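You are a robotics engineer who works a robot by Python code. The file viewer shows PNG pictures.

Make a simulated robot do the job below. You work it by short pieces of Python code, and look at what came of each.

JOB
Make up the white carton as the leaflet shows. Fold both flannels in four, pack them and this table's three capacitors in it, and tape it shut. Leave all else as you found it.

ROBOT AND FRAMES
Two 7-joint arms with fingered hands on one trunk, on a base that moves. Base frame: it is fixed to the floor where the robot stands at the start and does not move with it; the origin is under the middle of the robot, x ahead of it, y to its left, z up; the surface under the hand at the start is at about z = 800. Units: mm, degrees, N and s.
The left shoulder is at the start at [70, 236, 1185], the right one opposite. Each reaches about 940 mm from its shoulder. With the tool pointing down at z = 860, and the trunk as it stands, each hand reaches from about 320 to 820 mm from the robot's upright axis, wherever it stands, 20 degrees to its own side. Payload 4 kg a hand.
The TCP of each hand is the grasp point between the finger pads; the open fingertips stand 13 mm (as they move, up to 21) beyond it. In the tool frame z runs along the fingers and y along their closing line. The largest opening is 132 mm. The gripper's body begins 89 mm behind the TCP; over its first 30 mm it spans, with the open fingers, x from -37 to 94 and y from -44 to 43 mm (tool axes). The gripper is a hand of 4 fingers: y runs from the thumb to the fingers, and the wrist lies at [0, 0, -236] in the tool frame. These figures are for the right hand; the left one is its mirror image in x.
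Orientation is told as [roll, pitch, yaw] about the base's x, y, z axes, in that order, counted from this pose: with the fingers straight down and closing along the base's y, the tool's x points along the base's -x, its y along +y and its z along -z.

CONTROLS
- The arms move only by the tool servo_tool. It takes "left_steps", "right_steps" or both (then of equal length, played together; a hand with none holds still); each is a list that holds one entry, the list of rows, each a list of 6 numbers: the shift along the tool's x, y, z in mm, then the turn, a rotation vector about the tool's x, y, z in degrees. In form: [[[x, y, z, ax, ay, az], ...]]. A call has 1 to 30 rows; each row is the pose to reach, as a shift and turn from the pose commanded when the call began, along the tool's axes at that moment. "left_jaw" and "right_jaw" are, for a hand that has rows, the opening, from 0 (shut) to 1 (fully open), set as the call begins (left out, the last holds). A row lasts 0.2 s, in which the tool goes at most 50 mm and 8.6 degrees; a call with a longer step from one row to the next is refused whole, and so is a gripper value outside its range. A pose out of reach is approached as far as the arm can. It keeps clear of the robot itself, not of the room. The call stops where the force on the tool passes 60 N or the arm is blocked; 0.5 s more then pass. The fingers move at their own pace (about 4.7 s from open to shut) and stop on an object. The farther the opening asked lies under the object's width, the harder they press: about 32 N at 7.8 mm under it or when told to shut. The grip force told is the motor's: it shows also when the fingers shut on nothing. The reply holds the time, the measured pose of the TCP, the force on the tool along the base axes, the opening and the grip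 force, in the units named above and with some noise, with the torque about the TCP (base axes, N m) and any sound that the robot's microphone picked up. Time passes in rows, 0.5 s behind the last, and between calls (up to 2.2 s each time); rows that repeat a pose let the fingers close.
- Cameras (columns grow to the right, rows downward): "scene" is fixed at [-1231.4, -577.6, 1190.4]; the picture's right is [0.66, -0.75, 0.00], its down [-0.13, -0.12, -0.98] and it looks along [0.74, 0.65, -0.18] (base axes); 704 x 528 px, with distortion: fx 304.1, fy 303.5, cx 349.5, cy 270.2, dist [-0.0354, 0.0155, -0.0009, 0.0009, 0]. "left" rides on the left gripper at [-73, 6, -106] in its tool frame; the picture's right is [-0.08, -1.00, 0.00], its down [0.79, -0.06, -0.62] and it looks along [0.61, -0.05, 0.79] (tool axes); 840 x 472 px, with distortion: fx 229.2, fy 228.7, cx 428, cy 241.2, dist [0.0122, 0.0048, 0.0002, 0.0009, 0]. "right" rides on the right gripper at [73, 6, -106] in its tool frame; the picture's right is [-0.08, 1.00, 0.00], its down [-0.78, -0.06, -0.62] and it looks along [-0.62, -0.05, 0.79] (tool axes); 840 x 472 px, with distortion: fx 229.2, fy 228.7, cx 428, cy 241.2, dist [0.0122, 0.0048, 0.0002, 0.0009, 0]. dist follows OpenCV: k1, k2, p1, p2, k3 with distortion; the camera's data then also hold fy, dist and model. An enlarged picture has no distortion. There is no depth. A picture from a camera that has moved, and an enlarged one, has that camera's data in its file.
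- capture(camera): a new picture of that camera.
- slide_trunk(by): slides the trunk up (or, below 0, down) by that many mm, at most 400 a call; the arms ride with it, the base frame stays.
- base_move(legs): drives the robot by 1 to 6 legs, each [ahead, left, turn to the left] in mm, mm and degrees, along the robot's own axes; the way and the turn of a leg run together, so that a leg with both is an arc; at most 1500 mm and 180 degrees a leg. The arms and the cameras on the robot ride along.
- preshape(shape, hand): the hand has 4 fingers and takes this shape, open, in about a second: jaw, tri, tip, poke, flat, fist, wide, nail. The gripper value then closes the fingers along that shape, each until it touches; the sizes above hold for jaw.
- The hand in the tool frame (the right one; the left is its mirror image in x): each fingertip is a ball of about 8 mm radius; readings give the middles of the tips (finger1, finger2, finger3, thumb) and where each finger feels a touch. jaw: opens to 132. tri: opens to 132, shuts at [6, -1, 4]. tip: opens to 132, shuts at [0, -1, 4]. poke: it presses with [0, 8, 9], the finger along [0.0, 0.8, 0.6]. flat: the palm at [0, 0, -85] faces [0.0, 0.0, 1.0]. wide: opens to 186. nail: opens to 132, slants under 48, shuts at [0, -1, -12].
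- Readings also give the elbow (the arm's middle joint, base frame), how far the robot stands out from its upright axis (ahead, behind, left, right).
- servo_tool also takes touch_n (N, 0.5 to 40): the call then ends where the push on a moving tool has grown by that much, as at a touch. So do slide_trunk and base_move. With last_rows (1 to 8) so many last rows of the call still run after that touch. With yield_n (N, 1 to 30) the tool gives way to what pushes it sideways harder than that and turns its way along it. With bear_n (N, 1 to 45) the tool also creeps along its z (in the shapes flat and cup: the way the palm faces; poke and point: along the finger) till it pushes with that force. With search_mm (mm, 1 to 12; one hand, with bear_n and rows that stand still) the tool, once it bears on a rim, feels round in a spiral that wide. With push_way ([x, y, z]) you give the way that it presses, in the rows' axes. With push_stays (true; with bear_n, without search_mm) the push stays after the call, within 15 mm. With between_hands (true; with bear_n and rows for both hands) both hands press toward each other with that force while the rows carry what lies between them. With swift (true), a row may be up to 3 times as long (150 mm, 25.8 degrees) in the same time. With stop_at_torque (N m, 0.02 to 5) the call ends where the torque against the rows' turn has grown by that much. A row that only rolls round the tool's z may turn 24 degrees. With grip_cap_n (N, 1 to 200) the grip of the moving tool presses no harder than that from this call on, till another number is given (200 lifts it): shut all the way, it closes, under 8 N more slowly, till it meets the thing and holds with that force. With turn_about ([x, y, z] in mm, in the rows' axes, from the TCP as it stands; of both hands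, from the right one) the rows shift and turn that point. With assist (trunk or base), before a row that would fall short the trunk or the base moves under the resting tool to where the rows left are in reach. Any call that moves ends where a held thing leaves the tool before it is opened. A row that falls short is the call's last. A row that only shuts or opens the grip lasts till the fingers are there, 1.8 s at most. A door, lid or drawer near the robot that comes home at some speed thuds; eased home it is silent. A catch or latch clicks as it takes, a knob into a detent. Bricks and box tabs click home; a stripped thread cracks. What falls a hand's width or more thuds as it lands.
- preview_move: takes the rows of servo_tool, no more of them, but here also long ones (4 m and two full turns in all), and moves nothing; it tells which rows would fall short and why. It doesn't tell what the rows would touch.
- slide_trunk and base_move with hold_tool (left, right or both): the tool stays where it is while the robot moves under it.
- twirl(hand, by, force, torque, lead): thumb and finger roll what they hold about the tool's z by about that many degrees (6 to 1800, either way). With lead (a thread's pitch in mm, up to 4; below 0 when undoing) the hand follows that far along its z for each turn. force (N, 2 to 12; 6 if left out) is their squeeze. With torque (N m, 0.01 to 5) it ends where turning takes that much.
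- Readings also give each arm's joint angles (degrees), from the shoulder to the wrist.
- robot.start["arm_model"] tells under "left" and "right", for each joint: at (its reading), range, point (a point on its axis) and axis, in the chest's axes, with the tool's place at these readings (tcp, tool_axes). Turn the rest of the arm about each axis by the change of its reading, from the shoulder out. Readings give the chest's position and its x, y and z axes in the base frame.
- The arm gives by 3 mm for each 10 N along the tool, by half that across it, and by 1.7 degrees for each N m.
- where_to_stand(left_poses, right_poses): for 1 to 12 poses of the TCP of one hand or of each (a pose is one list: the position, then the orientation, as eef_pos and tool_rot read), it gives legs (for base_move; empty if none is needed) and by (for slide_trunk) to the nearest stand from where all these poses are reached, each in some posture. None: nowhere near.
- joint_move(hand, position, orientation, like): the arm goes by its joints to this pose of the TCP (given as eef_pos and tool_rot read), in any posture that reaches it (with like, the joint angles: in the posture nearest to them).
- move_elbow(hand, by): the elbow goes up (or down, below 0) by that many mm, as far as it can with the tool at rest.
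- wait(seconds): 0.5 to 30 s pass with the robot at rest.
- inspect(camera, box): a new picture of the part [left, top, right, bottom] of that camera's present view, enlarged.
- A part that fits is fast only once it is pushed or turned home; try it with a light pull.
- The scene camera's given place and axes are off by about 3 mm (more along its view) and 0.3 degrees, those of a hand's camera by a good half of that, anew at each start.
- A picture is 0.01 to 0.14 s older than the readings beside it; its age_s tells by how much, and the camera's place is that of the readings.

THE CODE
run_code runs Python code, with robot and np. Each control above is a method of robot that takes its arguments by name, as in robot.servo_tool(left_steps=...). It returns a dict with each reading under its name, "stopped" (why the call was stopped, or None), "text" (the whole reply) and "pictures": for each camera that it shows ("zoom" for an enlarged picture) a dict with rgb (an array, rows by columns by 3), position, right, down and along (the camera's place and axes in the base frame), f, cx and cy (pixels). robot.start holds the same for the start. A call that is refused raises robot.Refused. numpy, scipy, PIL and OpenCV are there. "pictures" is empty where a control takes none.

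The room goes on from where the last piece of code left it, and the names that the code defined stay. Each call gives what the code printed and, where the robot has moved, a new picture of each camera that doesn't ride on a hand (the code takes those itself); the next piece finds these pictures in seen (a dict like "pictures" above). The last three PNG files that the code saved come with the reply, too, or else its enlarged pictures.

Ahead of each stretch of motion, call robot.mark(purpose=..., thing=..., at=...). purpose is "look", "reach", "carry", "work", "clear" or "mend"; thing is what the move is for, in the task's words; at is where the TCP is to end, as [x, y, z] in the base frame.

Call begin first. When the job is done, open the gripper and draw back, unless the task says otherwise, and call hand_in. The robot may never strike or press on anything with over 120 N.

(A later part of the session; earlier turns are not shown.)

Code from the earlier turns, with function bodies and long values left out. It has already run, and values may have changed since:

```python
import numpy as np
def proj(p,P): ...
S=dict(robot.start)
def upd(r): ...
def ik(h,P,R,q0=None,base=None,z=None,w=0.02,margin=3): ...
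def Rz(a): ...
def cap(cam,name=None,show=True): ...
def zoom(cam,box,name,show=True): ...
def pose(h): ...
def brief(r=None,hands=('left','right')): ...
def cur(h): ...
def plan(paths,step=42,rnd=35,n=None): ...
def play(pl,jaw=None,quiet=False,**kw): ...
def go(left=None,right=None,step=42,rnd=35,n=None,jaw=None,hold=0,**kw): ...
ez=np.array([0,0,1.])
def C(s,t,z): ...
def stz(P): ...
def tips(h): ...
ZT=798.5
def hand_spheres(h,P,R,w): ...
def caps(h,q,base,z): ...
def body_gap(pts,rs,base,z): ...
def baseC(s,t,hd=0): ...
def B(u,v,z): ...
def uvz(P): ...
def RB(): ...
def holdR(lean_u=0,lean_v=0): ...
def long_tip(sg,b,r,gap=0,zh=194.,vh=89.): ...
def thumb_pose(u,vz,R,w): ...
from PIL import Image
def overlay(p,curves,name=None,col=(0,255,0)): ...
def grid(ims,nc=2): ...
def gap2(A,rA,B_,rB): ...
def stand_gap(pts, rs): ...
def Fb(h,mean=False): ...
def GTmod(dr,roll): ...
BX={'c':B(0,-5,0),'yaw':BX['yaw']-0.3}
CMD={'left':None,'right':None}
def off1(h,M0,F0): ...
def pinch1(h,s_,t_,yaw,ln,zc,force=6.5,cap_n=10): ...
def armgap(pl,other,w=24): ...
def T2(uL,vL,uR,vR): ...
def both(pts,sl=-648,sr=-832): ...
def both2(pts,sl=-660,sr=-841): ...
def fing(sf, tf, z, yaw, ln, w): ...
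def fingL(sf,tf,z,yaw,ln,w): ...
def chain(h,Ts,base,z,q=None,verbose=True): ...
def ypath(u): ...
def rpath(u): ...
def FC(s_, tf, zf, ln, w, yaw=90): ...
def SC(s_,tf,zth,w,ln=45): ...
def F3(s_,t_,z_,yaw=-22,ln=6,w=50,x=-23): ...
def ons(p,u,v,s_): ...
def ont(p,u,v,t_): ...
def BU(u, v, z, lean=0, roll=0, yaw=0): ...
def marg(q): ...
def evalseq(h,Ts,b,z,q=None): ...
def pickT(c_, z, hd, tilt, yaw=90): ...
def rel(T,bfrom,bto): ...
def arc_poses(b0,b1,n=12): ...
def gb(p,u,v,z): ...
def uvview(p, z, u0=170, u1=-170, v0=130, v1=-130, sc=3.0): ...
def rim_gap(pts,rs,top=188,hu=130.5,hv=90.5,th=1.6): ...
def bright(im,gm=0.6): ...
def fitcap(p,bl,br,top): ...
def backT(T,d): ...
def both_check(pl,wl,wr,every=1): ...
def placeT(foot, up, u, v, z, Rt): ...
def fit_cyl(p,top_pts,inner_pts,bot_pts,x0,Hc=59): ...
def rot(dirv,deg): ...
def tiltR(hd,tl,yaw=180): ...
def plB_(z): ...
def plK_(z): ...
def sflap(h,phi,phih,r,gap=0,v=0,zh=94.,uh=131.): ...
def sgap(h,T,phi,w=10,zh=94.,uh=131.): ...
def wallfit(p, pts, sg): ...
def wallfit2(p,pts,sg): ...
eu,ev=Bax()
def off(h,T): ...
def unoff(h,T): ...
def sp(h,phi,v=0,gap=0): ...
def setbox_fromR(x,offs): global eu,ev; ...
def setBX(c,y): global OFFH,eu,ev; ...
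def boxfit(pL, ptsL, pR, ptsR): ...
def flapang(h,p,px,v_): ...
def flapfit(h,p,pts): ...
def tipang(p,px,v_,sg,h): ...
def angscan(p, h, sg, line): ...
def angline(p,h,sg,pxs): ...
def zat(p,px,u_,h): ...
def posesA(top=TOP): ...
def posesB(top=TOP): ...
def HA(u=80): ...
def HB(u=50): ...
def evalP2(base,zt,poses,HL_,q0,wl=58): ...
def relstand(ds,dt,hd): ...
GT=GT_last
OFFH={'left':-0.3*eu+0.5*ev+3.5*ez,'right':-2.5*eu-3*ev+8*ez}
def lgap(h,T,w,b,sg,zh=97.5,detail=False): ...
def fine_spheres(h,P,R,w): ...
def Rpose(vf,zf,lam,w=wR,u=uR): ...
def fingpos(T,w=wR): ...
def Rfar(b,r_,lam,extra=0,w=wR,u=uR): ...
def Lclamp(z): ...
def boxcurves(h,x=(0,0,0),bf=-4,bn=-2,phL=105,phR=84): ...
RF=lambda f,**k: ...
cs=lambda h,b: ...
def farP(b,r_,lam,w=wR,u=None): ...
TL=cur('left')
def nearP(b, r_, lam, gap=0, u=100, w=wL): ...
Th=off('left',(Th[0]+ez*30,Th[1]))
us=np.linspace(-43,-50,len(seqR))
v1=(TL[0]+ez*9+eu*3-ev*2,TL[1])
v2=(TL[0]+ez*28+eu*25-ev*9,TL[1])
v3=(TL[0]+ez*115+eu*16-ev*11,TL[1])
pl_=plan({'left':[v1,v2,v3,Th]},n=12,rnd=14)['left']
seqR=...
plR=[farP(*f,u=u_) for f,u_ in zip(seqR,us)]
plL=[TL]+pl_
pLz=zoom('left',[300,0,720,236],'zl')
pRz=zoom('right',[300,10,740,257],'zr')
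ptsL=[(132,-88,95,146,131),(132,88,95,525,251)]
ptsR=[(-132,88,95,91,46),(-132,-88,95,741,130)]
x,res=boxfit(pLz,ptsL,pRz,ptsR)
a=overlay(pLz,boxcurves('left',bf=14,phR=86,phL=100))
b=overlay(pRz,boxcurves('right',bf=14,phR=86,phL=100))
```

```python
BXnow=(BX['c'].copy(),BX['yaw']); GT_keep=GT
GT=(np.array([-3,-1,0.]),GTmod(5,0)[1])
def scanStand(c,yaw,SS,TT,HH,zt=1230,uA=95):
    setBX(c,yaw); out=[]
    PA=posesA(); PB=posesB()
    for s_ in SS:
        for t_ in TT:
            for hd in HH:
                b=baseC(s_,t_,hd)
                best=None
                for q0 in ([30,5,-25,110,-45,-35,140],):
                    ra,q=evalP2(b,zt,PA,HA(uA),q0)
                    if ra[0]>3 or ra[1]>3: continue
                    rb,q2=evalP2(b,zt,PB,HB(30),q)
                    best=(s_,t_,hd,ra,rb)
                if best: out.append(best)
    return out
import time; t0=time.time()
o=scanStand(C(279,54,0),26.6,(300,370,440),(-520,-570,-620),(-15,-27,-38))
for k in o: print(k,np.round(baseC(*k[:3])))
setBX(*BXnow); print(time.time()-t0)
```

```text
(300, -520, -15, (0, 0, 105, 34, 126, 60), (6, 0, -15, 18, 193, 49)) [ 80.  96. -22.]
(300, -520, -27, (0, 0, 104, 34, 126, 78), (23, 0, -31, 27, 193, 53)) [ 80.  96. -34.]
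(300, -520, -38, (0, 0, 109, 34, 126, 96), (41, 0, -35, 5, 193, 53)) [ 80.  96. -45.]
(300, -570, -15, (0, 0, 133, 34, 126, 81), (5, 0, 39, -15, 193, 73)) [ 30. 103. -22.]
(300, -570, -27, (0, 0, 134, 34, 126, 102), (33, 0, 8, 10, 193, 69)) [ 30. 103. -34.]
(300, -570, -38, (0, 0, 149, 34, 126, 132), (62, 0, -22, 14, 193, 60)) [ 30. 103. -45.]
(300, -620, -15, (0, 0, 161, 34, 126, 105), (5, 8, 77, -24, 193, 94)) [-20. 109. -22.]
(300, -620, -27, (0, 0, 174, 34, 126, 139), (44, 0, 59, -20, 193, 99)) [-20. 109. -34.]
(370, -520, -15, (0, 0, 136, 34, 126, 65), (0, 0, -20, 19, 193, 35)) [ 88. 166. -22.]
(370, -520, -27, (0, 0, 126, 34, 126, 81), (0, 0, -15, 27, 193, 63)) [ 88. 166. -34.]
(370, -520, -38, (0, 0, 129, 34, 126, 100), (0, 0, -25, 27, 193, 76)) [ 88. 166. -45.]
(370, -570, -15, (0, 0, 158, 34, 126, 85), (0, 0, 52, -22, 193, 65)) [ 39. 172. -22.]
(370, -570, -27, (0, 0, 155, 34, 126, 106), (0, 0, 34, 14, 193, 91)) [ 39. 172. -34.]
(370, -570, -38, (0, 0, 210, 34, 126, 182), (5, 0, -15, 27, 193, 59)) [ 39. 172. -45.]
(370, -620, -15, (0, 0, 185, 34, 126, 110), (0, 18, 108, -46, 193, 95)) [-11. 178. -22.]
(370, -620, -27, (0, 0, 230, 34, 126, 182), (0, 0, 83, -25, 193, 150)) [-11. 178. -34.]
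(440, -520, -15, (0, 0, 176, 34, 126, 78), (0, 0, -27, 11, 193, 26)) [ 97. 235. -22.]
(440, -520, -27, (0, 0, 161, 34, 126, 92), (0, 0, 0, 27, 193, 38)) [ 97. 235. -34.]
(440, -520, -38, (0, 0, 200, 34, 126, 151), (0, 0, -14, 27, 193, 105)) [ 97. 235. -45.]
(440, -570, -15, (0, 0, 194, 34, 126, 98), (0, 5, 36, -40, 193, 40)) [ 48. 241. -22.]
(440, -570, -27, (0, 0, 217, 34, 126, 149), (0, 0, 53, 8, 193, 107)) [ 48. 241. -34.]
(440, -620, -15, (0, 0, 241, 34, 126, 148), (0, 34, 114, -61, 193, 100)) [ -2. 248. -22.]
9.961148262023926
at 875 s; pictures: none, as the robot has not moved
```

```python
GT=GT_keep
SH=42.
def chk2(TL_,TR_,wl,wr,ql=None,qr=None):
    b0=S['robot x, y, heading']; z0=S['chest position'][2]
    ql,e1,er1=ik('left',*TL_,q0=np.array(S['left_joint angles'] if ql is None else ql,float)); qr,e2,er2=ik('right',*TR_,q0=np.array(S['right_joint angles'] if qr is None else qr,float))
    a,ra=caps('left',ql,b0,z0); hs,hr_=hand_spheres('left',*TL_,wl); A=np.vstack([a[3:],hs]); rA=np.r_[ra[3:],hr_]
    b,rb=caps('right',qr,b0,z0); hs,hr_=hand_spheres('right',*TR_,wr); Bb=np.vstack([b[3:],hs]); rB=np.r_[rb[3:],hr_]
    return dict(e=(round(e1+3*er1),round(e2+3*er2)),gap=round(gap2(A,rA,Bb,rB)),bodyL=round(body_gap(A[4:],rA[4:],b0,z0)+15),bodyR=round(body_gap(Bb[4:],rB[4:],b0,z0)+15),st=round(stand_gap(Bb,rB)),ql=ql.round().astype(int).tolist(),qr=qr.round().astype(int).tolist())
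def stopR(u=-30,w=48,lam=0,z=102.5,vt=101.5):
    R=holdR(0,-lam); fing=R@np.array([0,8+w/2,5]); th=R@np.array([0,-10-w/2,4])
    P=B(u,vt,0)-th; P[2]=ZT+z-fing[2]
    return P,R
sh=lambda T,d: (T[0]+ev*d,T[1])
wL=44
for lam in (-20,-30):
  for u_ in (0,15,30):
    print('lam',lam,'u',u_)
    T=nearP(-2,74,lam,gap=10,u=u_,w=wL); print('  start',uvz(T[0]).round(),chk2(off('left',T),off('right',stopR()),wL,48))
    T=nearP(90,45,lam,u=u_,w=wL); print('  end  ',uvz(T[0]).round(),chk2(off('left',sh(T,SH)),off('right',sh(stopR(),SH)),wL,48))
T=stopR(); print(uvz(T[0]),np.round(lgap('right',T,48,14,1,detail=True),1))
```

```text
lam -20 u 0
  start [  0. -87. 186.] {'e': (0, 0), 'gap': 63, 'bodyL': 224, 'bodyR': 285, 'st': 164, 'ql': [116, 12, -111, 114, -63, -2, -10], 'qr': [104, 11, -121, 69, -68, 23, -10]}
  end   [  0. -19. 122.] {'e': (0, 0), 'gap': -7, 'bodyL': 250, 'bodyR': 289, 'st': 125, 'ql': [107, 2, -118, 86, -55, 1, -25], 'qr': [102, 6, -126, 55, -68, 29, -18]}
lam -20 u 15
  start [ 15. -87. 186.] {'e': (0, 0), 'gap': 66, 'bodyL': 228, 'bodyR': 285, 'st': 164, 'ql': [116, 14, -112, 114, -62, -2, -12], 'qr': [104, 11, -121, 69, -68, 23, -10]}
  end   [ 15. -19. 122.] {'e': (0, 0), 'gap': 5, 'bodyL': 253, 'bodyR': 289, 'st': 125, 'ql': [107, 4, -119, 87, -54, 1, -26], 'qr': [102, 6, -126, 55, -68, 29, -18]}
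lam -20 u 30
  start [ 30. -87. 186.] {'e': (0, 0), 'gap': 71, 'bodyL': 230, 'bodyR': 285, 'st': 164, 'ql': [116, 17, -112, 115, -62, -2, -14], 'qr': [104, 11, -121, 69, -68, 23, -10]}
  end   [ 30. -19. 122.] {'e': (0, 0), 'gap': 20, 'bodyL': 256, 'bodyR': 289, 'st': 125, 'ql': [107, 6, -119, 88, -54, 1, -28], 'qr': [102, 6, -126, 55, -68, 29, -18]}
lam -30 u 0
  start [  0. -90. 190.] {'e': (0, 0), 'gap': 71, 'bodyL': 206, 'bodyR': 285, 'st': 164, 'ql': [117, 14, -112, 122, -62, -16, -4], 'qr': [104, 11, -121, 69, -68, 23, -10]}
  end   [  0. -22. 127.] {'e': (0, 0), 'gap': -2, 'bodyL': 248, 'bodyR': 289, 'st': 125, 'ql': [107, 6, -119, 97, -51, -14, -21], 'qr': [102, 6, -126, 55, -68, 29, -18]}
lam -30 u 15
  start [ 15. -90. 190.] {'e': (0, 0), 'gap': 74, 'bodyL': 209, 'bodyR': 285, 'st': 164, 'ql': [117, 16, -112, 123, -61, -16, -6], 'qr': [104, 11, -121, 69, -68, 23, -10]}
  end   [ 15. -22. 127.] {'e': (0, 0), 'gap': 9, 'bodyL': 251, 'bodyR': 289, 'st': 125, 'ql': [107, 8, -119, 97, -50, -14, -22], 'qr': [102, 6, -126, 55, -68, 29, -18]}
lam -30 u 30
  start [ 30. -90. 190.] {'e': (0, 0), 'gap': 79, 'bodyL': 211, 'bodyR': 285, 'st': 164, 'ql': [117, 19, -113, 123, -60, -16, -9], 'qr': [104, 11, -121, 69, -68, 23, -10]}
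  end   [ 30. -22. 127.] {'e': (0, 0), 'gap': 22, 'bodyL': 255, 'bodyR': 289, 'st': 125, 'ql': [108, 10, -120, 98, -49, -14, -24], 'qr': [102, 6, -126, 55, -68, 29, -18]}
[-30.   67.5 107.5] [-11.8  91.    0. ]
at 875 s; pictures: none, as the robot has not moved
```

```python
nearS=[(-2,76,-25),(8,70,-25),(20,65,-25),(35,60,-27),(50,56,-29),(62,53,-30),(75,49,-30),(84,46,-30),(90,44,-30)]
uLn=0; wL=44
TS=stopR(lam=7)
print(uvz(TS[0]),np.round(lgap('right',TS,48,14,1,detail=True),1), uvz(TS[0]+TS[1]@np.array([0,-34,4.])))
for b,r_,lam in nearS:
    T=nearP(b,r_,lam,u=uLn,w=wL); c,rr=hand_spheres('left',*T,wL)
    q=np.array([uvz(x) for x in c]); a_=np.radians(b); o=np.array([-90.5,97.5]); d=np.array([np.sin(a_),np.cos(a_)]); k=np.clip((q[:,1:]-o)@d,0,91); e=np.linalg.norm(q[:,1:]-o-k[:,None]*d,axis=1)-rr-1.5
    k2=chk2(off('left',sh(T,SH)),off('right',sh(TS,SH)),wL,48)
    print(b,uvz(T[0]).round(),'thumb',uvz(T[0]+T[1]@np.array([0,-10-wL/2,4])).round(),'thumb-flap %.1f'%e[-9:].min(),'palm %.1f'%e[0],k2['gap'],k2['e'])
TLs=nearP(-2,76,-25,gap=10,u=uLn,w=wL)
CMD['left']=None
PLc=cur('left')
viaL=(TLs[0]+ez*34+eu*12,TLs[1])
plA=plan({'left':[(PLc[0]+ez*10-ev*15-eu*15,PLc[1]),off('left',viaL),off('left',TLs)],'right':[off('right',TS)]},n=7,rnd=15)
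for a,b_ in zip(plA['left'],plA['right']):
    Ta=unoff('left',a); Tb=unoff('right',b_); print(uvz(Ta[0]).round(),round(lgap('left',Ta,48,-2,-1),1),'|',uvz(Tb[0]).round(),chk2(a,b_,48,60)['gap'])
print(uvz(unoff('right',cur('right'))[0]),uvz(unoff('right',pose('right'))[0]))
```

```text
[-30.   67.3 111.4] [-5.9 91.   0. ] [-30.  101.5 111.5]
-2 [  0. -78. 190.] thumb [  0. -47. 200.] thumb-flap 37.6 palm 62.6 51 (0, 0)
8 [  0. -66. 185.] thumb [  0. -35. 195.] thumb-flap 32.9 palm 59.8 39 (0, 0)
20 [ -0. -53. 179.] thumb [ -0. -22. 189.] thumb-flap 27.2 palm 60.3 25 (0, 0)
35 [ -0. -40. 170.] thumb [  0.  -9. 181.] thumb-flap 20.3 palm 65.8 11 (0, 0)
50 [ -0. -30. 160.] thumb [ -0.  -0. 172.] thumb-flap 16.1 palm 74.8 1 (0, 0)
62 [  0. -25. 151.] thumb [ -0.   5. 163.] thumb-flap 17.3 palm 82.5 -5 (0, 0)
75 [  0. -22. 139.] thumb [  0.   7. 152.] thumb-flap 22.3 palm 85.3 -7 (0, 0)
84 [  0. -22. 132.] thumb [ -0.   7. 144.] thumb-flap 27.8 palm 83.6 -8 (0, 0)
90 [  0. -23. 127.] thumb [  0.   7. 139.] thumb-flap 32.3 palm 80.8 -6 (0, 0)
[ 71. -58. 217.] 7.7 | [-53.  53. 121.] 92
[ 56. -69. 223.] 12.9 | [-50.  55. 120.] 88
[ 42. -75. 223.] 12.7 | [-45.  58. 118.] 82
[ 27. -82. 224.] 14.4 | [-40.  61. 116.] 75
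[ 12. -88. 219.] 14.5 | [-35.  64. 114.] 67
[  3. -88. 199.] 11.5 | [-32.  66. 112.] 61
[ -0. -88. 190.] 11.8 | [-30.  67. 111.] 59
[-55.   52.3 121.8] [-54.3  55.2 120.9]
at 875 s; pictures: none, as the robot has not moved
```

```python
uLn=22; wL=40; wRs=48
TLs=nearP(-2,76,-25,gap=10,u=uLn,w=wL); TS=stopR(lam=7,w=wRs,vt=104)
viaL=(TLs[0]+ez*35+eu*8,TLs[1])
CMD['right']=None
plA=plan({'left':[(PLc[0]+ez*10-ev*13-eu*8,PLc[1]),off('left',viaL),off('left',TLs)],'right':[off('right',TS)]},n=7,rnd=15)
for a,b_ in zip(plA['left'],plA['right']):
    Ta=unoff('left',a); print(uvz(Ta[0]).round(),round(lgap('left',Ta,44,-2,-1),1),end=' ; ')
robot.mark(purpose='reach',thing='near long flap of the carton',at=off('left',TLs)[0].round().tolist())
r=play(plA,jaw={'left':wL/132,'right':wRs/132})
print(uvz(unoff('right',pose('right'))[0]),uvz(unoff('left',pose('left'))[0]),Fb('right'),Fb('left'))
pL=cap('left','l'); pR=cap('right','r')
z=zoom('scene',[435,215,535,295],'z')
```

```text
[ 74. -58. 218.] 9.2 ; [ 63. -69. 223.] 13.0 ; [ 52. -76. 223.] 12.6 ; [ 41. -83. 224.] 14.5 ; [ 30. -89. 218.] 14.5 ; [ 24. -90. 199.] 11.5 ; [ 22. -90. 189.] 11.8 ; t 877.3 stopped=None base=[125.4, -349.3, 39.9] chestz=1240.5
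 L P[512.2, -21.3, 990.7] rpy[-25.0, 0.2, 109.5] F[0.2, 0.5, -0.4] M[-0.05, -0.01, -0.01] w41.2 g0.1 q[118, 17, -113, 120, -60, -9, -8]
 R P[676.2, -22.1, 917.8] rpy[-6.7, 0.4, 109.7] F[1.2, -0.6, 1.5] M[0.09, 0.17, 0.01] w48.4 g0.2 q[106, 13, -120, 78, -67, 13, -5]
  >> right_touch: [[28.3, 31.9, 14.1], -, -, -] | left joints allow a turn about the tool's z of: [170.0, -180.0] | right joints allow a turn about the tool's z of: [180.0, -180.0] | stops so far: 1, the hardest at 85 N
[-30.8  67.7 111.3] [ 22.1 -90.2 188.7] (array([-1. ,  0.9,  1.5]), array([0.1, 0.1, 0. ])) (array([ 0.4,  0.4, -0.4]), array([ 0. , -0.1, -0. ]))
at 877 s; pictures: scene, l.png, r.png, z.png
```

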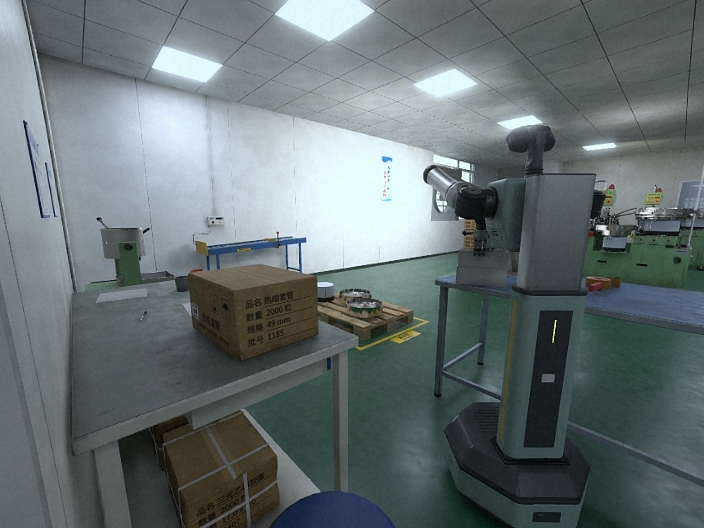

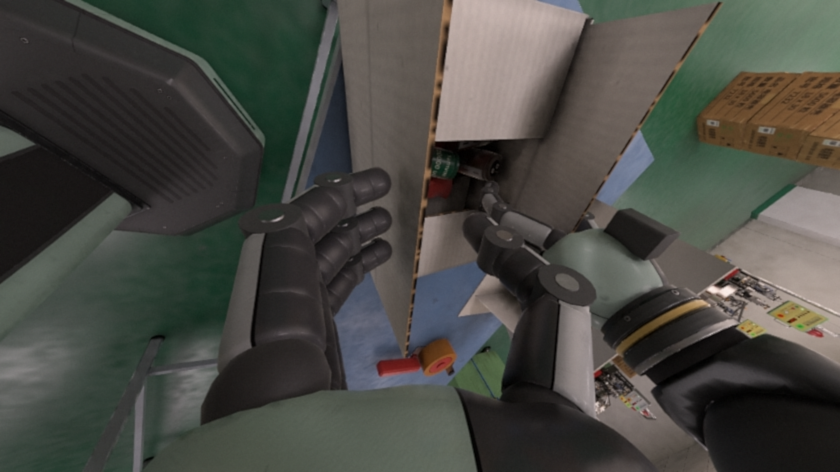

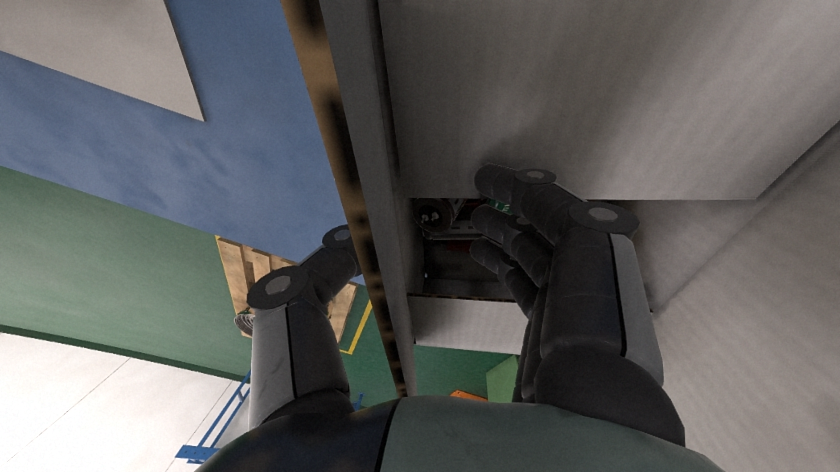

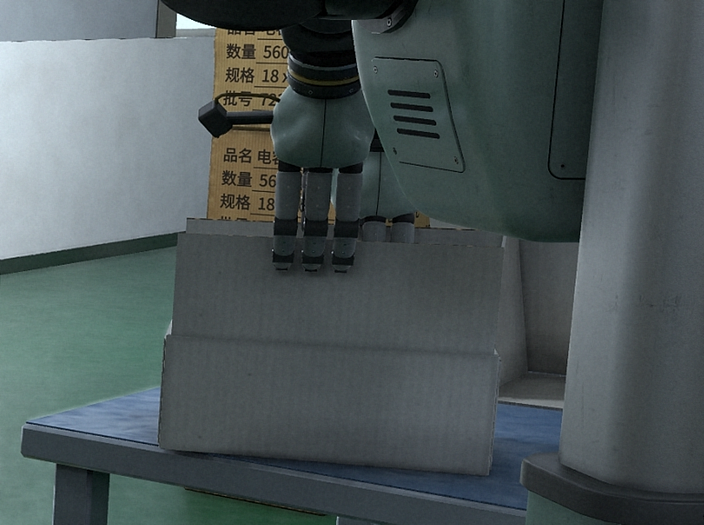

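```python
TL1=off('left',sh(nearP(-1,76,-25,gap=0,u=uLn,w=wL),SH+1)); TR1=off('right',sh(stopR(u=-30,lam=7,w=wRs,vt=102),SH))
robot.mark(purpose='mend',thing='white carton',at=TL1[0].round().tolist())
r=go(left=[TL1],right=[TR1],n=6)
print(uvz(unoff('right',pose('right'))[0]),uvz(unoff('left',pose('left'))[0]),Fb('right'),Fb('left'))
pL=cap('left','l',False); pR=cap('right','r',False)
a=overlay(pL,boxcurves('left',(4,SH,0),bf=14,bn=-1,phR=90,phL=88)); b=overlay(pR,boxcurves('right',(4,SH,0),bf=14,bn=-1,phR=90,phL=88))
Image.fromarray(grid([a,b])).save('o1.png')
z=zoom('scene',[435,215,535,295],'z')
```

```text
t 879.0 stopped=None base=[125.4, -349.3, 39.9] chestz=1240.5
 L P[563.0, -3.4, 991.5] rpy[-25.2, 0.0, 109.4] F[-1.4, -0.8, 0.2] M[0.0, 0.02, 0.0] w40.8 g0.1 q[116, 14, -113, 109, -59, -6, -16]
 R P[714.1, -9.2, 917.8] rpy[-6.7, 0.4, 109.7] F[0.9, -0.6, 1.1] M[0.09, 0.16, 0.01] w48.0 g0.0 q[104, 10, -122, 67, -67, 17, -12]
  >> left_touch: [-, -, [23.3, 22.9, 9.3], -] | left joints allow a turn about the tool's z of: [170.0, -190.0] | right joints allow a turn about the tool's z of: [190.0, -170.0] | stops so far: 1, the hardest at 85 N
[-31.2 107.8 111.3] [ 22.1 -36.4 189.5] (array([-0.9,  0.7,  1.1]), array([0.1, 0.1, 0. ])) (array([-0.3, -1.6,  0.2]), array([0., 0., 0.]))
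at 879 s; pictures: scene, o1.png, z.png
```

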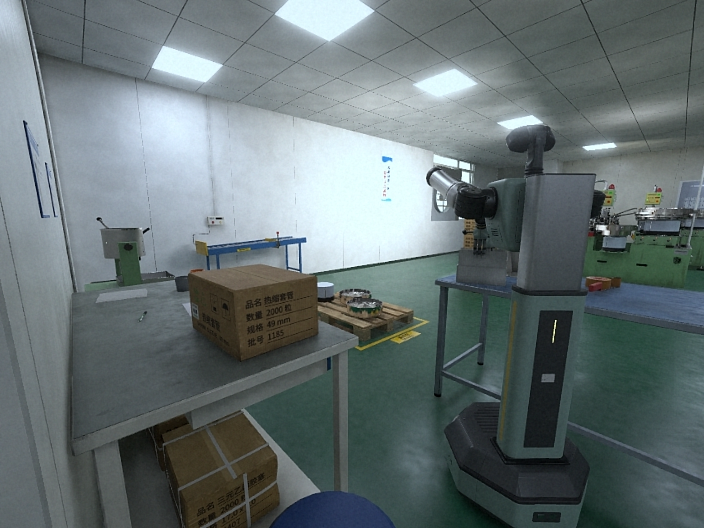

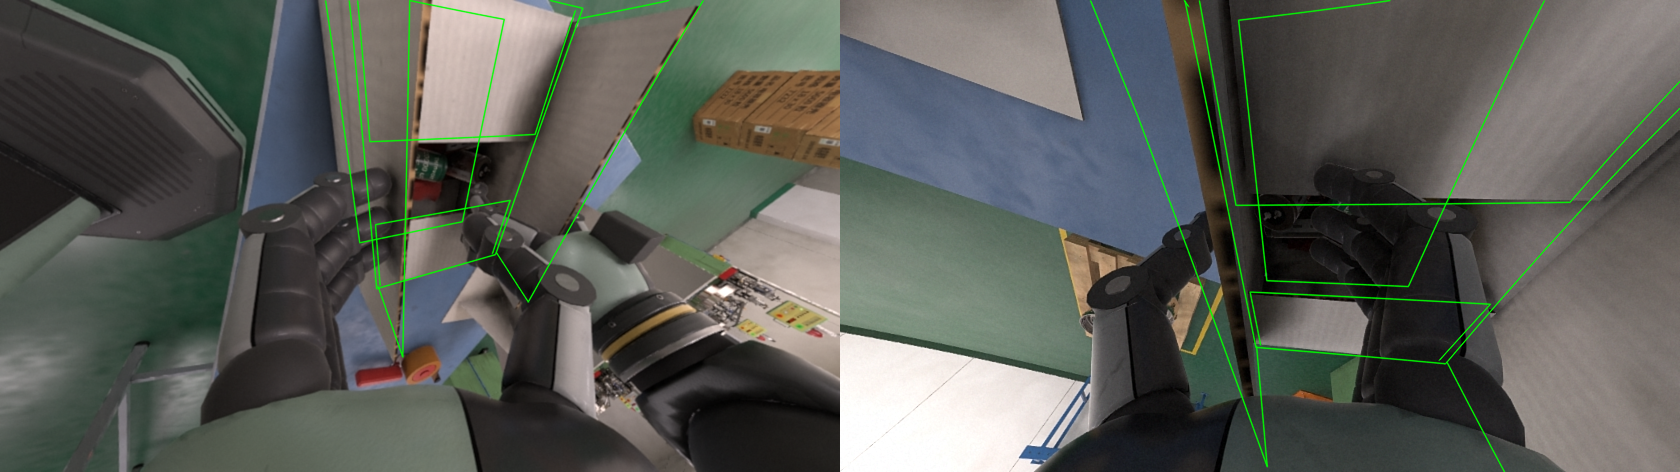

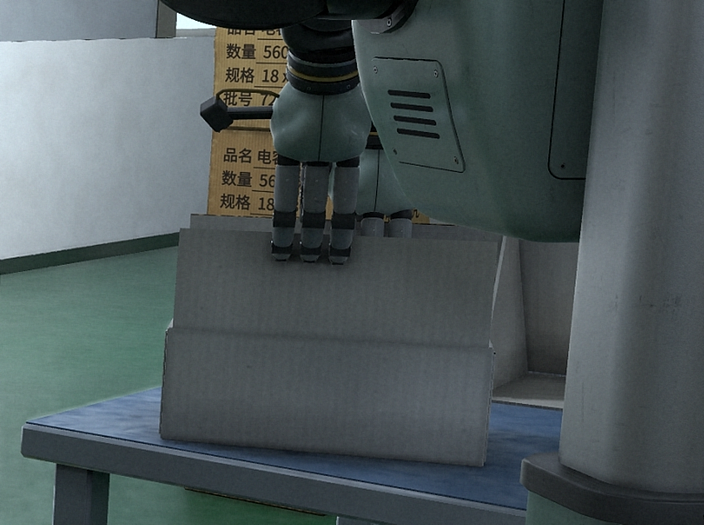

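```python
setBX(B(1,46,0),BX['yaw']); print(stz(BX['c']))
NP=lambda f,**k: off('left',nearP(*f,u=uLn-1,w=wL,**k))
W=[NP(f) for f in [(8,70,-25),(20,65,-25),(33,60.5,-26)]]
print(chk2(W[-1],pose('right'),wL,48))
robot.mark(purpose='work',thing='near long flap of the carton',at=W[-1][0].round().tolist())
r=go(left=W,n=8,rnd=6,touch_n=14)
brief(hands=['right'])
print(uvz(unoff('right',pose('right'))[0]),uvz(unoff('left',pose('left'))[0]),Fb('right'),Fb('left'))
pL=cap('left','l',False); pR=cap('right','r',False)
a=overlay(pL,boxcurves('left',bf=16,bn=30,phR=90,phL=88)); b=overlay(pR,boxcurves('right',bf=16,bn=30,phR=90,phL=88))
Image.fromarray(grid([a,b])).save('o1.png')
z=zoom('scene',[435,215,535,295],'z')
```

```text
[280.2  54.7   0. ]
{'e': (0, 0), 'gap': 24, 'bodyL': 248, 'bodyR': 286, 'st': 132, 'ql': [112, 10, -116, 99, -56, -6, -22], 'qr': [104, 10, -122, 66, -67, 18, -13]}
t 881.4 stopped=None base=[125.5, -349.3, 39.9] chestz=1240.5
 L P[598.9, 7.9, 974.6] rpy[-25.5, 0.3, 109.1] F[-4.6, -2.3, 5.5] M[-0.22, 0.1, -0.1] w40.4 g0.0 q[112, 11, -115, 100, -56, -6, -22]
  >> left_touch: [-, -, [28.8, 27.0, 13.2], -] | right_touch: [[28.4, 32.2, 15.7], -, -, [-0.9, -28.4, 3.7]] | left joints allow a turn about the tool's z of: [170.0, -200.0] | stops so far: 1, the hardest at 85 N
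t 881.4 stopped=None base=[125.5, -349.3, 39.9] chestz=1240.5
 R P[715.4, -8.9, 917.7] rpy[-6.8, 0.4, 109.6] F[5.0, 0.9, 1.0] M[0.08, 0.17, -0.01] w49.2 g0.0 q[104, 10, -122, 67, -67, 17, -12]
[-32.3  63.1 111.2] [ 19.9 -44.8 172.6] (array([-0.8,  5. ,  1. ]), array([ 0.1,  0.1, -0. ])) (array([-0.6, -5.1,  5.5]), array([ 0.2, -0.2, -0.1]))
at 881 s; pictures: scene, o1.png, z.png
```

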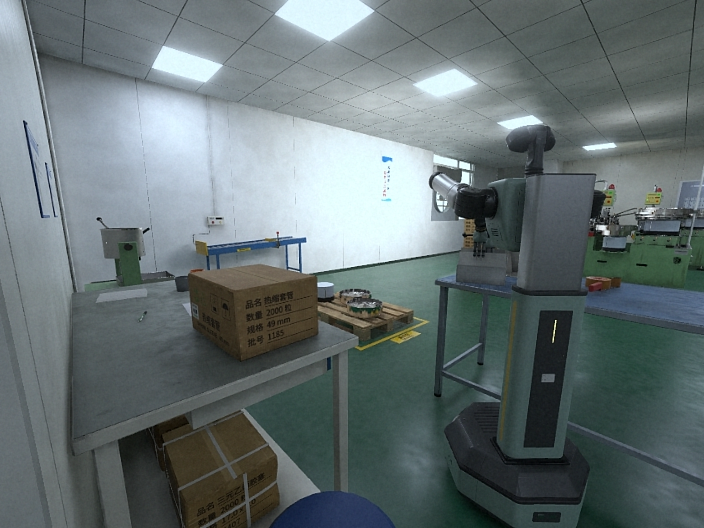

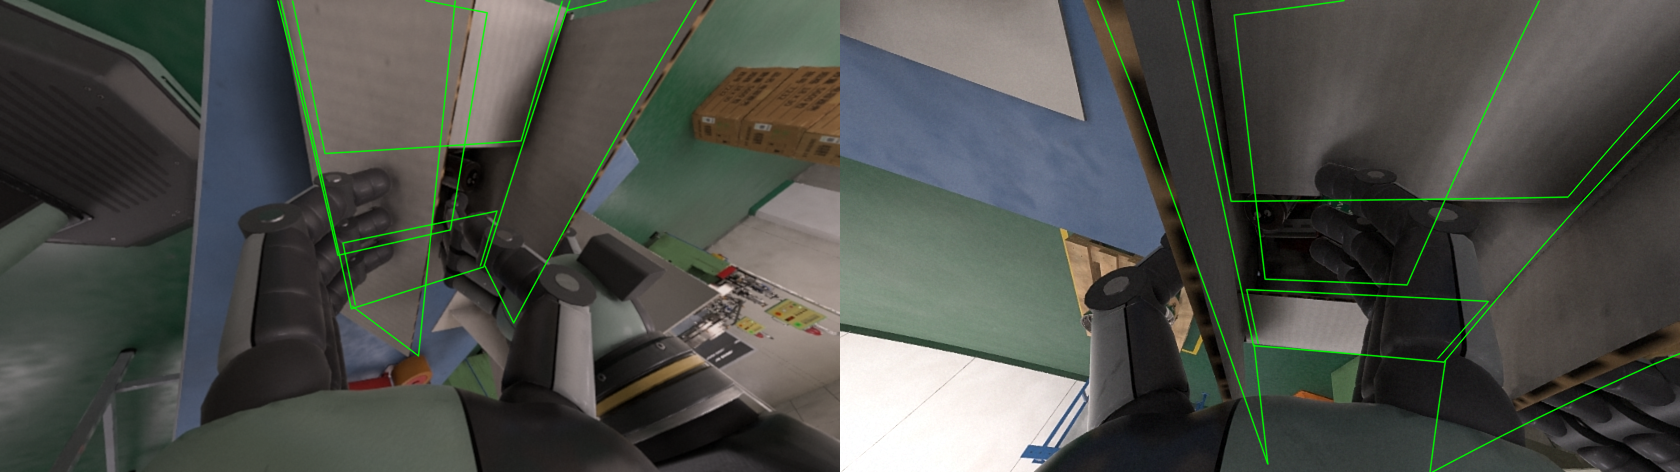

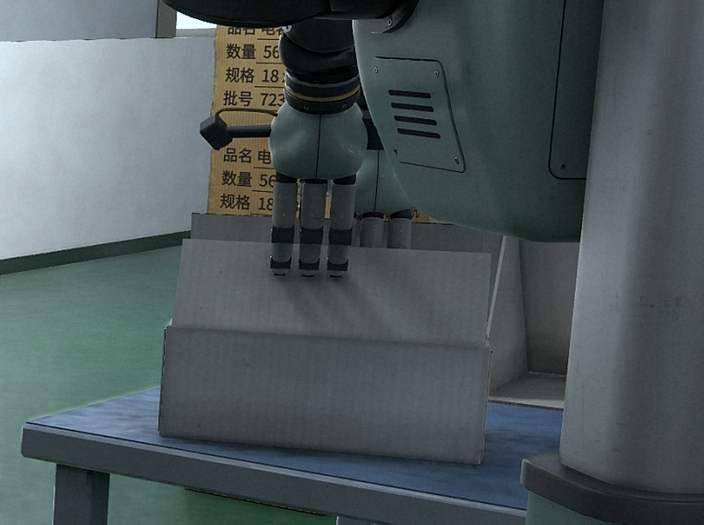

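```python
TRc=cur('right'); thW=TRc[0]+TRc[1]@np.array([0,-34,4.]); print(uvz(thW-OFFH['right']))
def leanR(lam,w=48):
    R=holdR(0,-lam); return thW-R@np.array([0,-10-w/2,4.]),R
seq=[((39,59,-27),3),((46,57,-28),-5),((53,55,-29),-13),((60,53.5,-30),-18),((66,52,-30),-20)]
for f,lam in seq:
    T=leanR(lam); k=chk2(NP(f),T,wL,48); 
    c,rr=hand_spheres('right',*unoff('right',T),48); q=np.array([uvz(x) for x in c]); a_=np.radians(14); o=np.array([90.5,97.5]); d=np.array([-np.sin(a_),np.cos(a_)]); kk=np.clip((q[:,1:]-o)@d,0,91); e=np.linalg.norm(q[:,1:]-o-kk[:,None]*d,axis=1)-rr-1.5
    print(f,lam,k,'palm %.1f fingers %.1f thumb %.1f'%(e[0],e[6:-9].min(),e[-9:].min()))
```

```text
[-31.   98.  111.5]
(39, 59, -27) 3 {'e': (0, 0), 'gap': 22, 'bodyL': 249, 'bodyR': 288, 'st': 127, 'ql': [111, 10, -116, 99, -55, -8, -22], 'qr': [103, 8, -123, 59, -68, 24, -16]} palm -4.3 fingers 28.0 thumb 0.7
(46, 57, -28) -5 {'e': (0, 0), 'gap': 22, 'bodyL': 250, 'bodyR': 287, 'st': 120, 'ql': [111, 10, -116, 99, -54, -9, -23], 'qr': [102, 1, -133, 46, -68, 43, -22]} palm -0.9 fingers 20.0 thumb 0.7
(53, 55, -29) -13 {'e': (0, 10), 'gap': 24, 'bodyL': 250, 'bodyR': 287, 'st': 114, 'ql': [110, 10, -117, 99, -53, -11, -23], 'qr': [99, -5, -144, 32, -69, 61, -29]} palm 6.1 fingers 13.8 thumb 0.7
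(60, 53.5, -30) -18 {'e': (0, 25), 'gap': 24, 'bodyL': 251, 'bodyR': 289, 'st': 110, 'ql': [109, 10, -117, 98, -52, -12, -23], 'qr': [99, -3, -144, 33, -67, 64, -28]} palm 11.6 fingers 10.2 thumb 0.7
(66, 52, -30) -20 {'e': (0, 30), 'gap': 23, 'bodyL': 252, 'bodyR': 290, 'st': 104, 'ql': [109, 10, -117, 98, -52, -12, -23], 'qr': [100, -3, -144, 34, -67, 65, -28]} palm 14.0 fingers 8.6 thumb 0.7
at 881 s; pictures: none, as the robot has not moved
```

```python
def flapgaps(h,T,w,b,sg):
    c,rr=hand_spheres(h,*T,w); q=np.array([uvz(x) for x in c]); a_=np.radians(b); o=np.array([sg*90.5,97.5]); d=np.array([-sg*np.sin(a_),np.cos(a_)])
    kk=np.clip((q[:,1:]-o)@d,0,91); e=np.linalg.norm(q[:,1:]-o-kk[:,None]*d,axis=1); e=np.hypot(e,np.maximum(np.abs(q[:,0])-126,0))-rr-1.5
    return round(e[:9].min(),1),round(e[9:-9].min(),1),round(e[-9:].min(),1)   # body, fingers, thumb
def farT(b,r_,lam,u,w=48,gap=0):
    R=holdR(0,-lam); return thumb_pose(u,long_tip(1,b,r_,gap-1.3,97.5,90.5),R,w)
seqL=[(37,59.5,-26.5),(42,58,-27),(48,56,-28),(55,54,-29.5),(63,50,-31),(71,44,-33),(79,38,-34),(86,36,-35),(90,36,-35),(90,36,-35)]
plL=[NP(f) for f in seqL]; plL[-1]=(plL[-1][0]-ez*4,plL[-1][1])
uF=-76
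TF=off('right',farT(14,72,-4,uF,gap=5))
def lr(lam,du,dz=0,dv=0): T=leanR(lam); return (T[0]+eu*du+ez*dz+ev*dv,T[1])
plR=[lr(4,-2),lr(0,-6),lr(-3,-13),lr(-5,-22,1),lr(-5,-31,6,0),lr(-5,-38,20,-2),lr(-4,-43,38,-5),None,TF,TF]
plR[7]=((plR[6][0]*0.35+TF[0]*0.65),TF[1])
ql=qr=None
for f,a,b_ in zip(seqL,plL,plR):
    k=chk2(a,b_,wL,48,ql,qr); ql,qr=k['ql'],k['qr']
    print(f,'L',flapgaps('left',unoff('left',a),wL,f[0],-1),'R',uvz(unoff('right',b_)[0]).round(),'far',flapgaps('right',unoff('right',b_),48,14,1),'near',flapgaps('right',unoff('right',b_),48,f[0],-1),k['gap'],k['e'],k['st'],qr)
print('far fold')
for b,r_,lam in [(14,72,-4),(25,68,-3),(40,63,-2),(55,58,0),(70,54,0),(82,52,0),(90,52,0)]:
    T=farT(b,r_,lam,uF); k=chk2(plL[-1],off('right',T),wL,48,ql,qr); qr=k['qr']
    print(b,uvz(T[0]).round(),flapgaps('right',T,48,b,1),'near',flapgaps('right',T,48,90,-1),'left/far',flapgaps('left',unoff('left',plL[-2]),wL,b,1),k['gap'],k['e'])
```

```text
(37, 59.5, -26.5) L (np.float64(66.5), np.float64(0.0), np.float64(15.7)) R [-33.  64. 113.] far (np.float64(-4.5), np.float64(28.9), np.float64(0.7)) near (np.float64(61.3), np.float64(41.0), np.float64(62.8)) 25 (0, 0) 127 [103, 9, -123, 61, -67, 22, -15]
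(42, 58, -27) L (np.float64(69.2), np.float64(0.0), np.float64(13.7)) R [-37.  64. 116.] far (np.float64(-3.5), np.float64(25.4), np.float64(0.7)) near (np.float64(67.0), np.float64(36.7), np.float64(67.8)) 26 (0, 0) 122 [103, 7, -125, 56, -69, 29, -19]
(48, 56, -28) L (np.float64(73.0), np.float64(0.0), np.float64(11.7)) R [-44.  64. 117.] far (np.float64(-2.1), np.float64(22.1), np.float64(0.7)) near (np.float64(71.4), np.float64(33.4), np.float64(72.1)) 31 (0, 0) 118 [103, 6, -127, 52, -70, 34, -22]
(55, 54, -29.5) L (np.float64(78.3), np.float64(0.0), np.float64(11.5)) R [-53.  64. 119.] far (np.float64(0.1), np.float64(20.4), np.float64(0.9)) near (np.float64(76.0), np.float64(28.8), np.float64(77.3)) 38 (0, 0) 113 [103, 6, -128, 50, -71, 38, -24]
(63, 50, -31) L (np.float64(83.2), np.float64(-0.0), np.float64(12.5)) R [-62.  64. 124.] far (np.float64(5.1), np.float64(22.7), np.float64(2.1)) near (np.float64(82.8), np.float64(23.1), np.float64(85.3)) 46 (0, 0) 110 [103, 8, -128, 52, -71, 37, -24]
(71, 44, -33) L (np.float64(84.8), np.float64(-0.0), np.float64(16.6)) R [-69.  62. 138.] far (np.float64(18.9), np.float64(31.0), np.float64(3.6)) near (np.float64(99.4), np.float64(24.7), np.float64(90.6)) 53 (0, 0) 112 [105, 9, -127, 55, -72, 36, -24]
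(79, 38, -34) L (np.float64(83.1), np.float64(-0.0), np.float64(23.6)) R [-74.  59. 156.] far (np.float64(36.3), np.float64(37.1), np.float64(5.0)) near (np.float64(121.9), np.float64(37.6), np.float64(90.4)) 60 (0, 0) 119 [108, 12, -125, 59, -73, 34, -23]
(86, 36, -35) L (np.float64(79.2), np.float64(-0.0), np.float64(30.7)) R [-75.  56. 170.] far (np.float64(50.4), np.float64(37.2), np.float64(5.0)) near (np.float64(143.2), np.float64(57.4), np.float64(97.3)) 62 (0, 0) 127 [109, 12, -124, 61, -74, 34, -23]
(90, 36, -35) L (np.float64(76.7), np.float64(-0.0), np.float64(34.1)) R [-76.  54. 177.] far (np.float64(58.0), np.float64(38.1), np.float64(5.0)) near (np.float64(155.7), np.float64(70.0), np.float64(104.0)) 63 (0, 0) 131 [110, 13, -124, 61, -75, 35, -23]
(90, 36, -35) L (np.float64(72.7), np.float64(-4.0), np.float64(30.1)) R [-76.  54. 177.] far (np.float64(58.0), np.float64(38.1), np.float64(5.0)) near (np.float64(155.7), np.float64(70.0), np.float64(104.0)) 63 (0, 0) 131 [110, 13, -124, 61, -75, 35, -23]
far fold
14 [-76.  49. 176.] (np.float64(57.2), np.float64(43.1), np.float64(-0.0)) near (np.float64(153.1), np.float64(67.6), np.float64(99.5)) left/far (np.float64(125.0), np.float64(128.3), np.float64(73.4)) 61 (0, 0)
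25 [-76.  37. 169.] (np.float64(55.9), np.float64(39.0), np.float64(-0.0)) near (np.float64(142.8), np.float64(58.4), np.float64(86.3)) left/far (np.float64(110.3), np.float64(117.2), np.float64(56.9)) 57 (0, 0)
40 [-76.  24. 157.] (np.float64(56.7), np.float64(32.4), np.float64(-0.0)) near (np.float64(128.4), np.float64(46.0), np.float64(69.1)) left/far (np.float64(95.2), np.float64(95.1), np.float64(33.7)) 52 (0, 0)
55 [-76.  15. 143.] (np.float64(59.8), np.float64(25.2), np.float64(0.0)) near (np.float64(112.6), np.float64(30.5), np.float64(53.6)) left/far (np.float64(88.7), np.float64(72.1), np.float64(14.9)) 44 (0, 0)
70 [-76.   9. 129.] (np.float64(67.3), np.float64(18.1), np.float64(0.0)) near (np.float64(98.6), np.float64(16.9), np.float64(41.0)) left/far (np.float64(92.3), np.float64(53.1), np.float64(8.0)) 44 (0, 0)
82 [-76.   6. 119.] (np.float64(75.1), np.float64(16.2), np.float64(-0.0)) near (np.float64(87.8), np.float64(6.1), np.float64(33.4)) left/far (np.float64(102.0), np.float64(45.0), np.float64(22.4)) 43 (0, 0)
90 [-76.   4. 112.] (np.float64(80.5), np.float64(18.5), np.float64(-0.0)) near (np.float64(80.6), np.float64(-1.0), np.float64(29.3)) left/far (np.float64(111.0), np.float64(44.9), np.float64(34.6)) 40 (0, 0)
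at 881 s; pictures: none, as the robot has not moved
```

```python
uF=-66
TF=off('right',farT(14,72,-4,uF,gap=5))
plR=[lr(4,-2),lr(0,-6),lr(-3,-12),lr(-5,-19,1),lr(-5,-26,6,0),lr(-5,-31,20,-2),lr(-4,-34,38,-5),None,TF,TF]
plR[7]=((plR[6][0]*0.35+TF[0]*0.65),TF[1])
robot.mark(purpose='work',thing='near long flap of the carton',at=plL[-1][0].round().tolist())
r=play({'left':plL,'right':plR})
print(uvz(unoff('right',pose('right'))[0]),uvz(unoff('left',pose('left'))[0]),Fb('right'),Fb('left'))
pL=cap('left','l',False); pR=cap('right','r',False)
a=overlay(pL,boxcurves('left',bf=14,bn=90,phR=None,phL=None)); b=overlay(pR,boxcurves('right',bf=14,bn=90,phR=None,phL=None))
Image.fromarray(grid([a,b])).save('o1.png')
z=zoom('scene',[435,215,535,295],'z')
```

```text
t 883.9 stopped=None base=[125.5, -349.3, 39.9] chestz=1240.4
 L P[610.5, 12.7, 930.2] rpy[-35.4, 0.1, 109.6] F[3.7, 1.3, 7.7] M[-0.07, 0.02, 0.04] w39.6 g0.0 q[108, 11, -120, 104, -48, -23, -21]
 R P[716.4, -45.1, 983.9] rpy[4.1, 0.2, 109.4] F[0.8, -0.6, 0.5] M[0.11, 0.14, -0.03] w46.4 g0.1 q[110, 12, -124, 62, -75, 35, -21]
  >> left_touch: [[-23.1, 31.5, 12.5], [0.1, 31.7, 12.5], [23.5, 32.5, 11.4], -] | left joints allow a turn about the tool's z of: [170.0, -220.0] | right joints allow a turn about the tool's z of: [200.0, -160.0] | stops so far: 1, the hardest at 85 N
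[-66.8  52.  177.4] [ 20.6 -32.2 128.2] (array([-0.8,  0.6,  0.5]), array([ 0.1,  0.1, -0. ])) (array([0. , 3.9, 7.7]), array([ 0. , -0.1,  0. ]))
at 884 s; pictures: scene, o1.png, z.png
```

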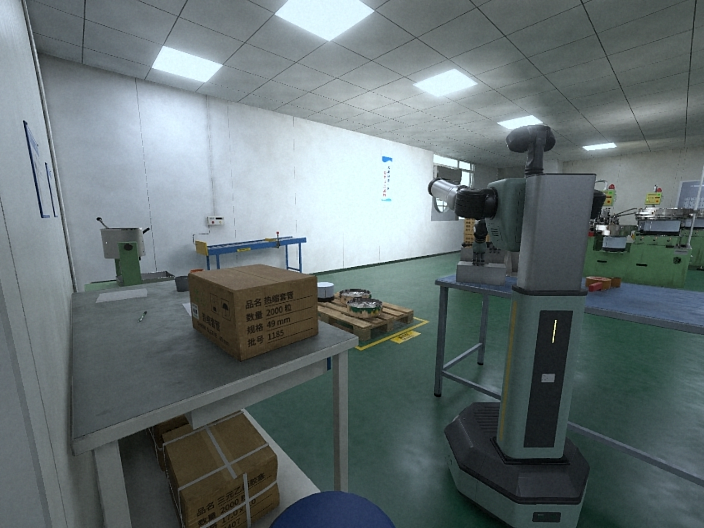

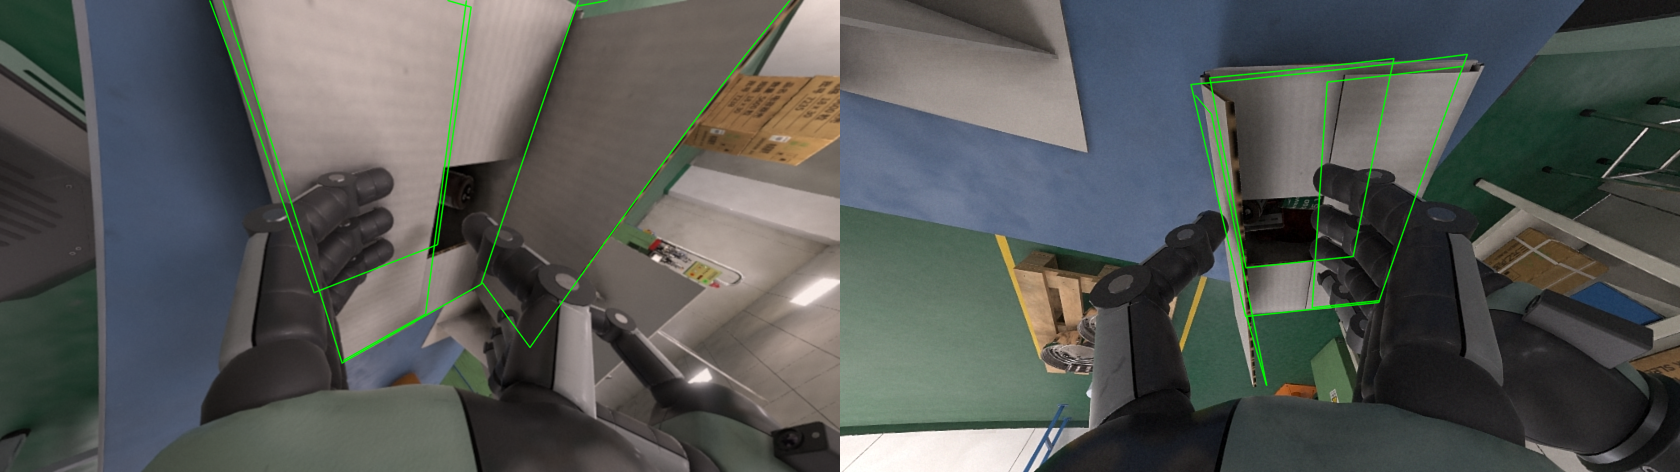

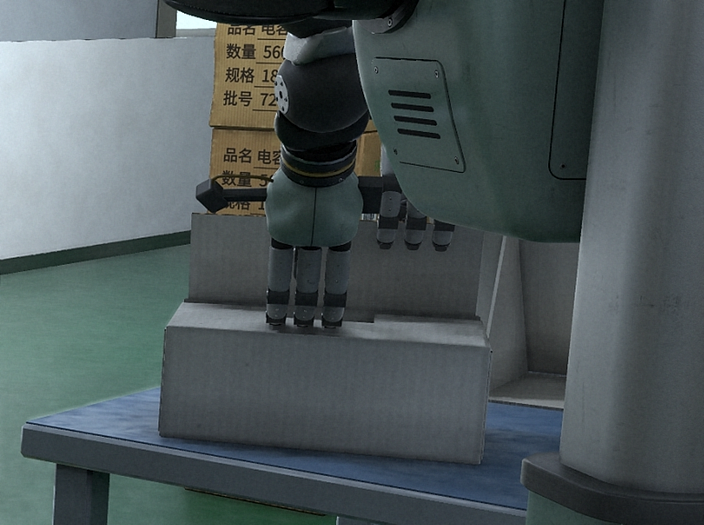

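```python
P,R=pose('left')
robot.mark(purpose='work',thing='near long flap of the carton',at=(P-ez*3).round().tolist())
r=upd(robot.servo_tool(left_steps=[[[0,0,0,0,0,0]]*3],bear_n=19,push_way=(R.T@(-ez)).round(4).tolist(),push_stays=True)); CMD['left']=None; brief(r,hands=['left'])
print(uvz(unoff('left',pose('left'))[0]),Fb('left'),[uvz(t-OFFH['left']).round(1) for t in tips('left')])
pRz=zoom('right',[330,40,690,340],'zr'); pLz=zoom('left',[300,0,720,380],'zl')
```

```text
t 885.0 stopped=None base=[125.4, -349.3, 39.9] chestz=1240.6
 L P[610.1, 12.6, 928.6] rpy[-35.2, 0.2, 109.5] F[1.7, 0.0, 17.9] M[-0.16, 0.27, 0.03] w40.4 g0.1 q[107, 11, -120, 103, -48, -23, -21]
  >> left_mean force: [1.64, 0.6, 15.21] | left_touch: [[-23.8, 30.7, 11.0], [-0.3, 31.1, 10.6], [23.2, 31.0, 11.2], -] | right_mean force: [0.97, -0.56, 0.34] | left joints allow a turn about the tool's z of: [160.0, -220.0] | stops so far: 1, the hardest at 85 N
[ 20.6 -32.6 126.6] (array([-0.6,  1.6, 17.9]), array([ 0.3, -0.1,  0. ])) [array([ 43.4, -50.8, 107.8]), array([ 20.6, -50.9, 107.9]), array([ -2.7, -52. , 108.1]), array([ 20.7,  -6.7, 141.4])]
at 885 s; pictures: scene, zr.png, zl.png
```

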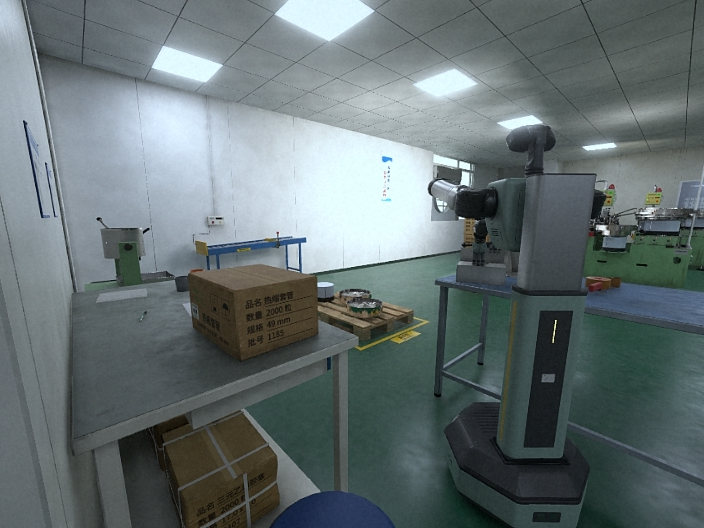

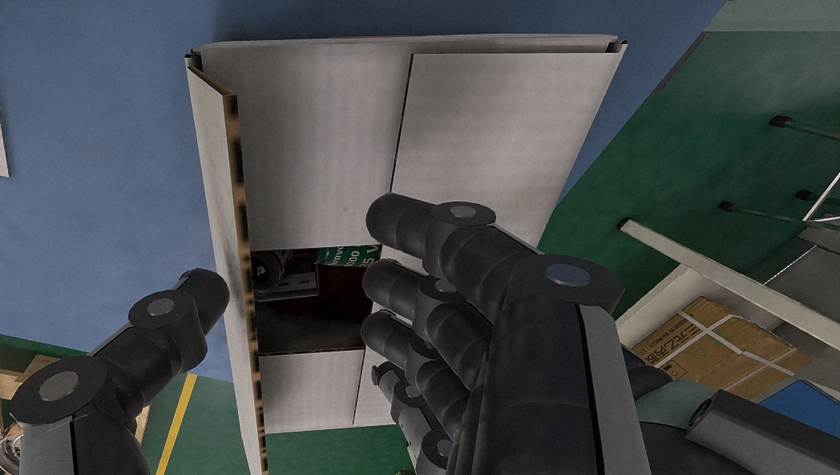

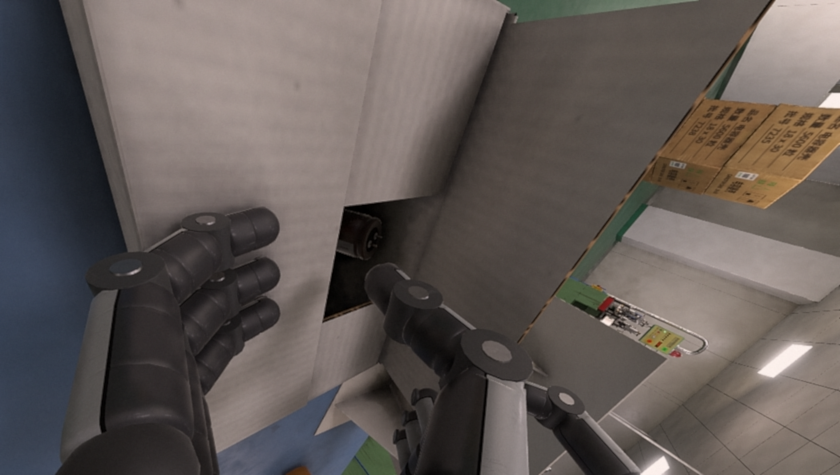

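```python
ptsR=[(-132,88,95,192,48),(-132,-88,95,616,36),(-126,0.5,99,413,54),(126,0.5,99,355,425)]
x,res=boxfit(pLz,[],pRz,ptsR); print(x,res)
x2,res2=boxfit(pLz,[(132,88,95,509,9),(-132,0.5,96,307,402),(40,0.5,98,345,207)],pRz,ptsR); print(x2,res2)
for b in (10,14,18,22):
    a=np.radians(b); Rr=Rz(x[2]); Wp=B(x[0],x[1],0)+Rr@(-126*eu+(90.5-91*np.sin(a))*ev)+ez*(97.5+91*np.cos(a))+OFFH['right']; print(b,proj(pRz,Wp)[0].round(),(230,95))
print(pRz['position'],uvz(np.array(pRz['position'])))
```

```text
[-2.  -2.4 -3.3] [ 7.8 -3.9 -6.4 -2.2 -3.7  2.7  2.8 -2.3]
[-1.6 -2.6 -3.2] [-2.8  2.2  1.8 -1.  -0.3  1.8  8.1 -2.4 -6.7 -1.3 -3.8  3.9  3.1 -2. ]
10 [209.  83.] (230, 95)
14 [237.  82.] (230, 95)
18 [264.  80.] (230, 95)
22 [289.  79.] (230, 95)
[ 740.5 -113.7 1091.8] [-142.    49.1  293.3]
at 885 s; pictures: none, as the robot has not moved
```

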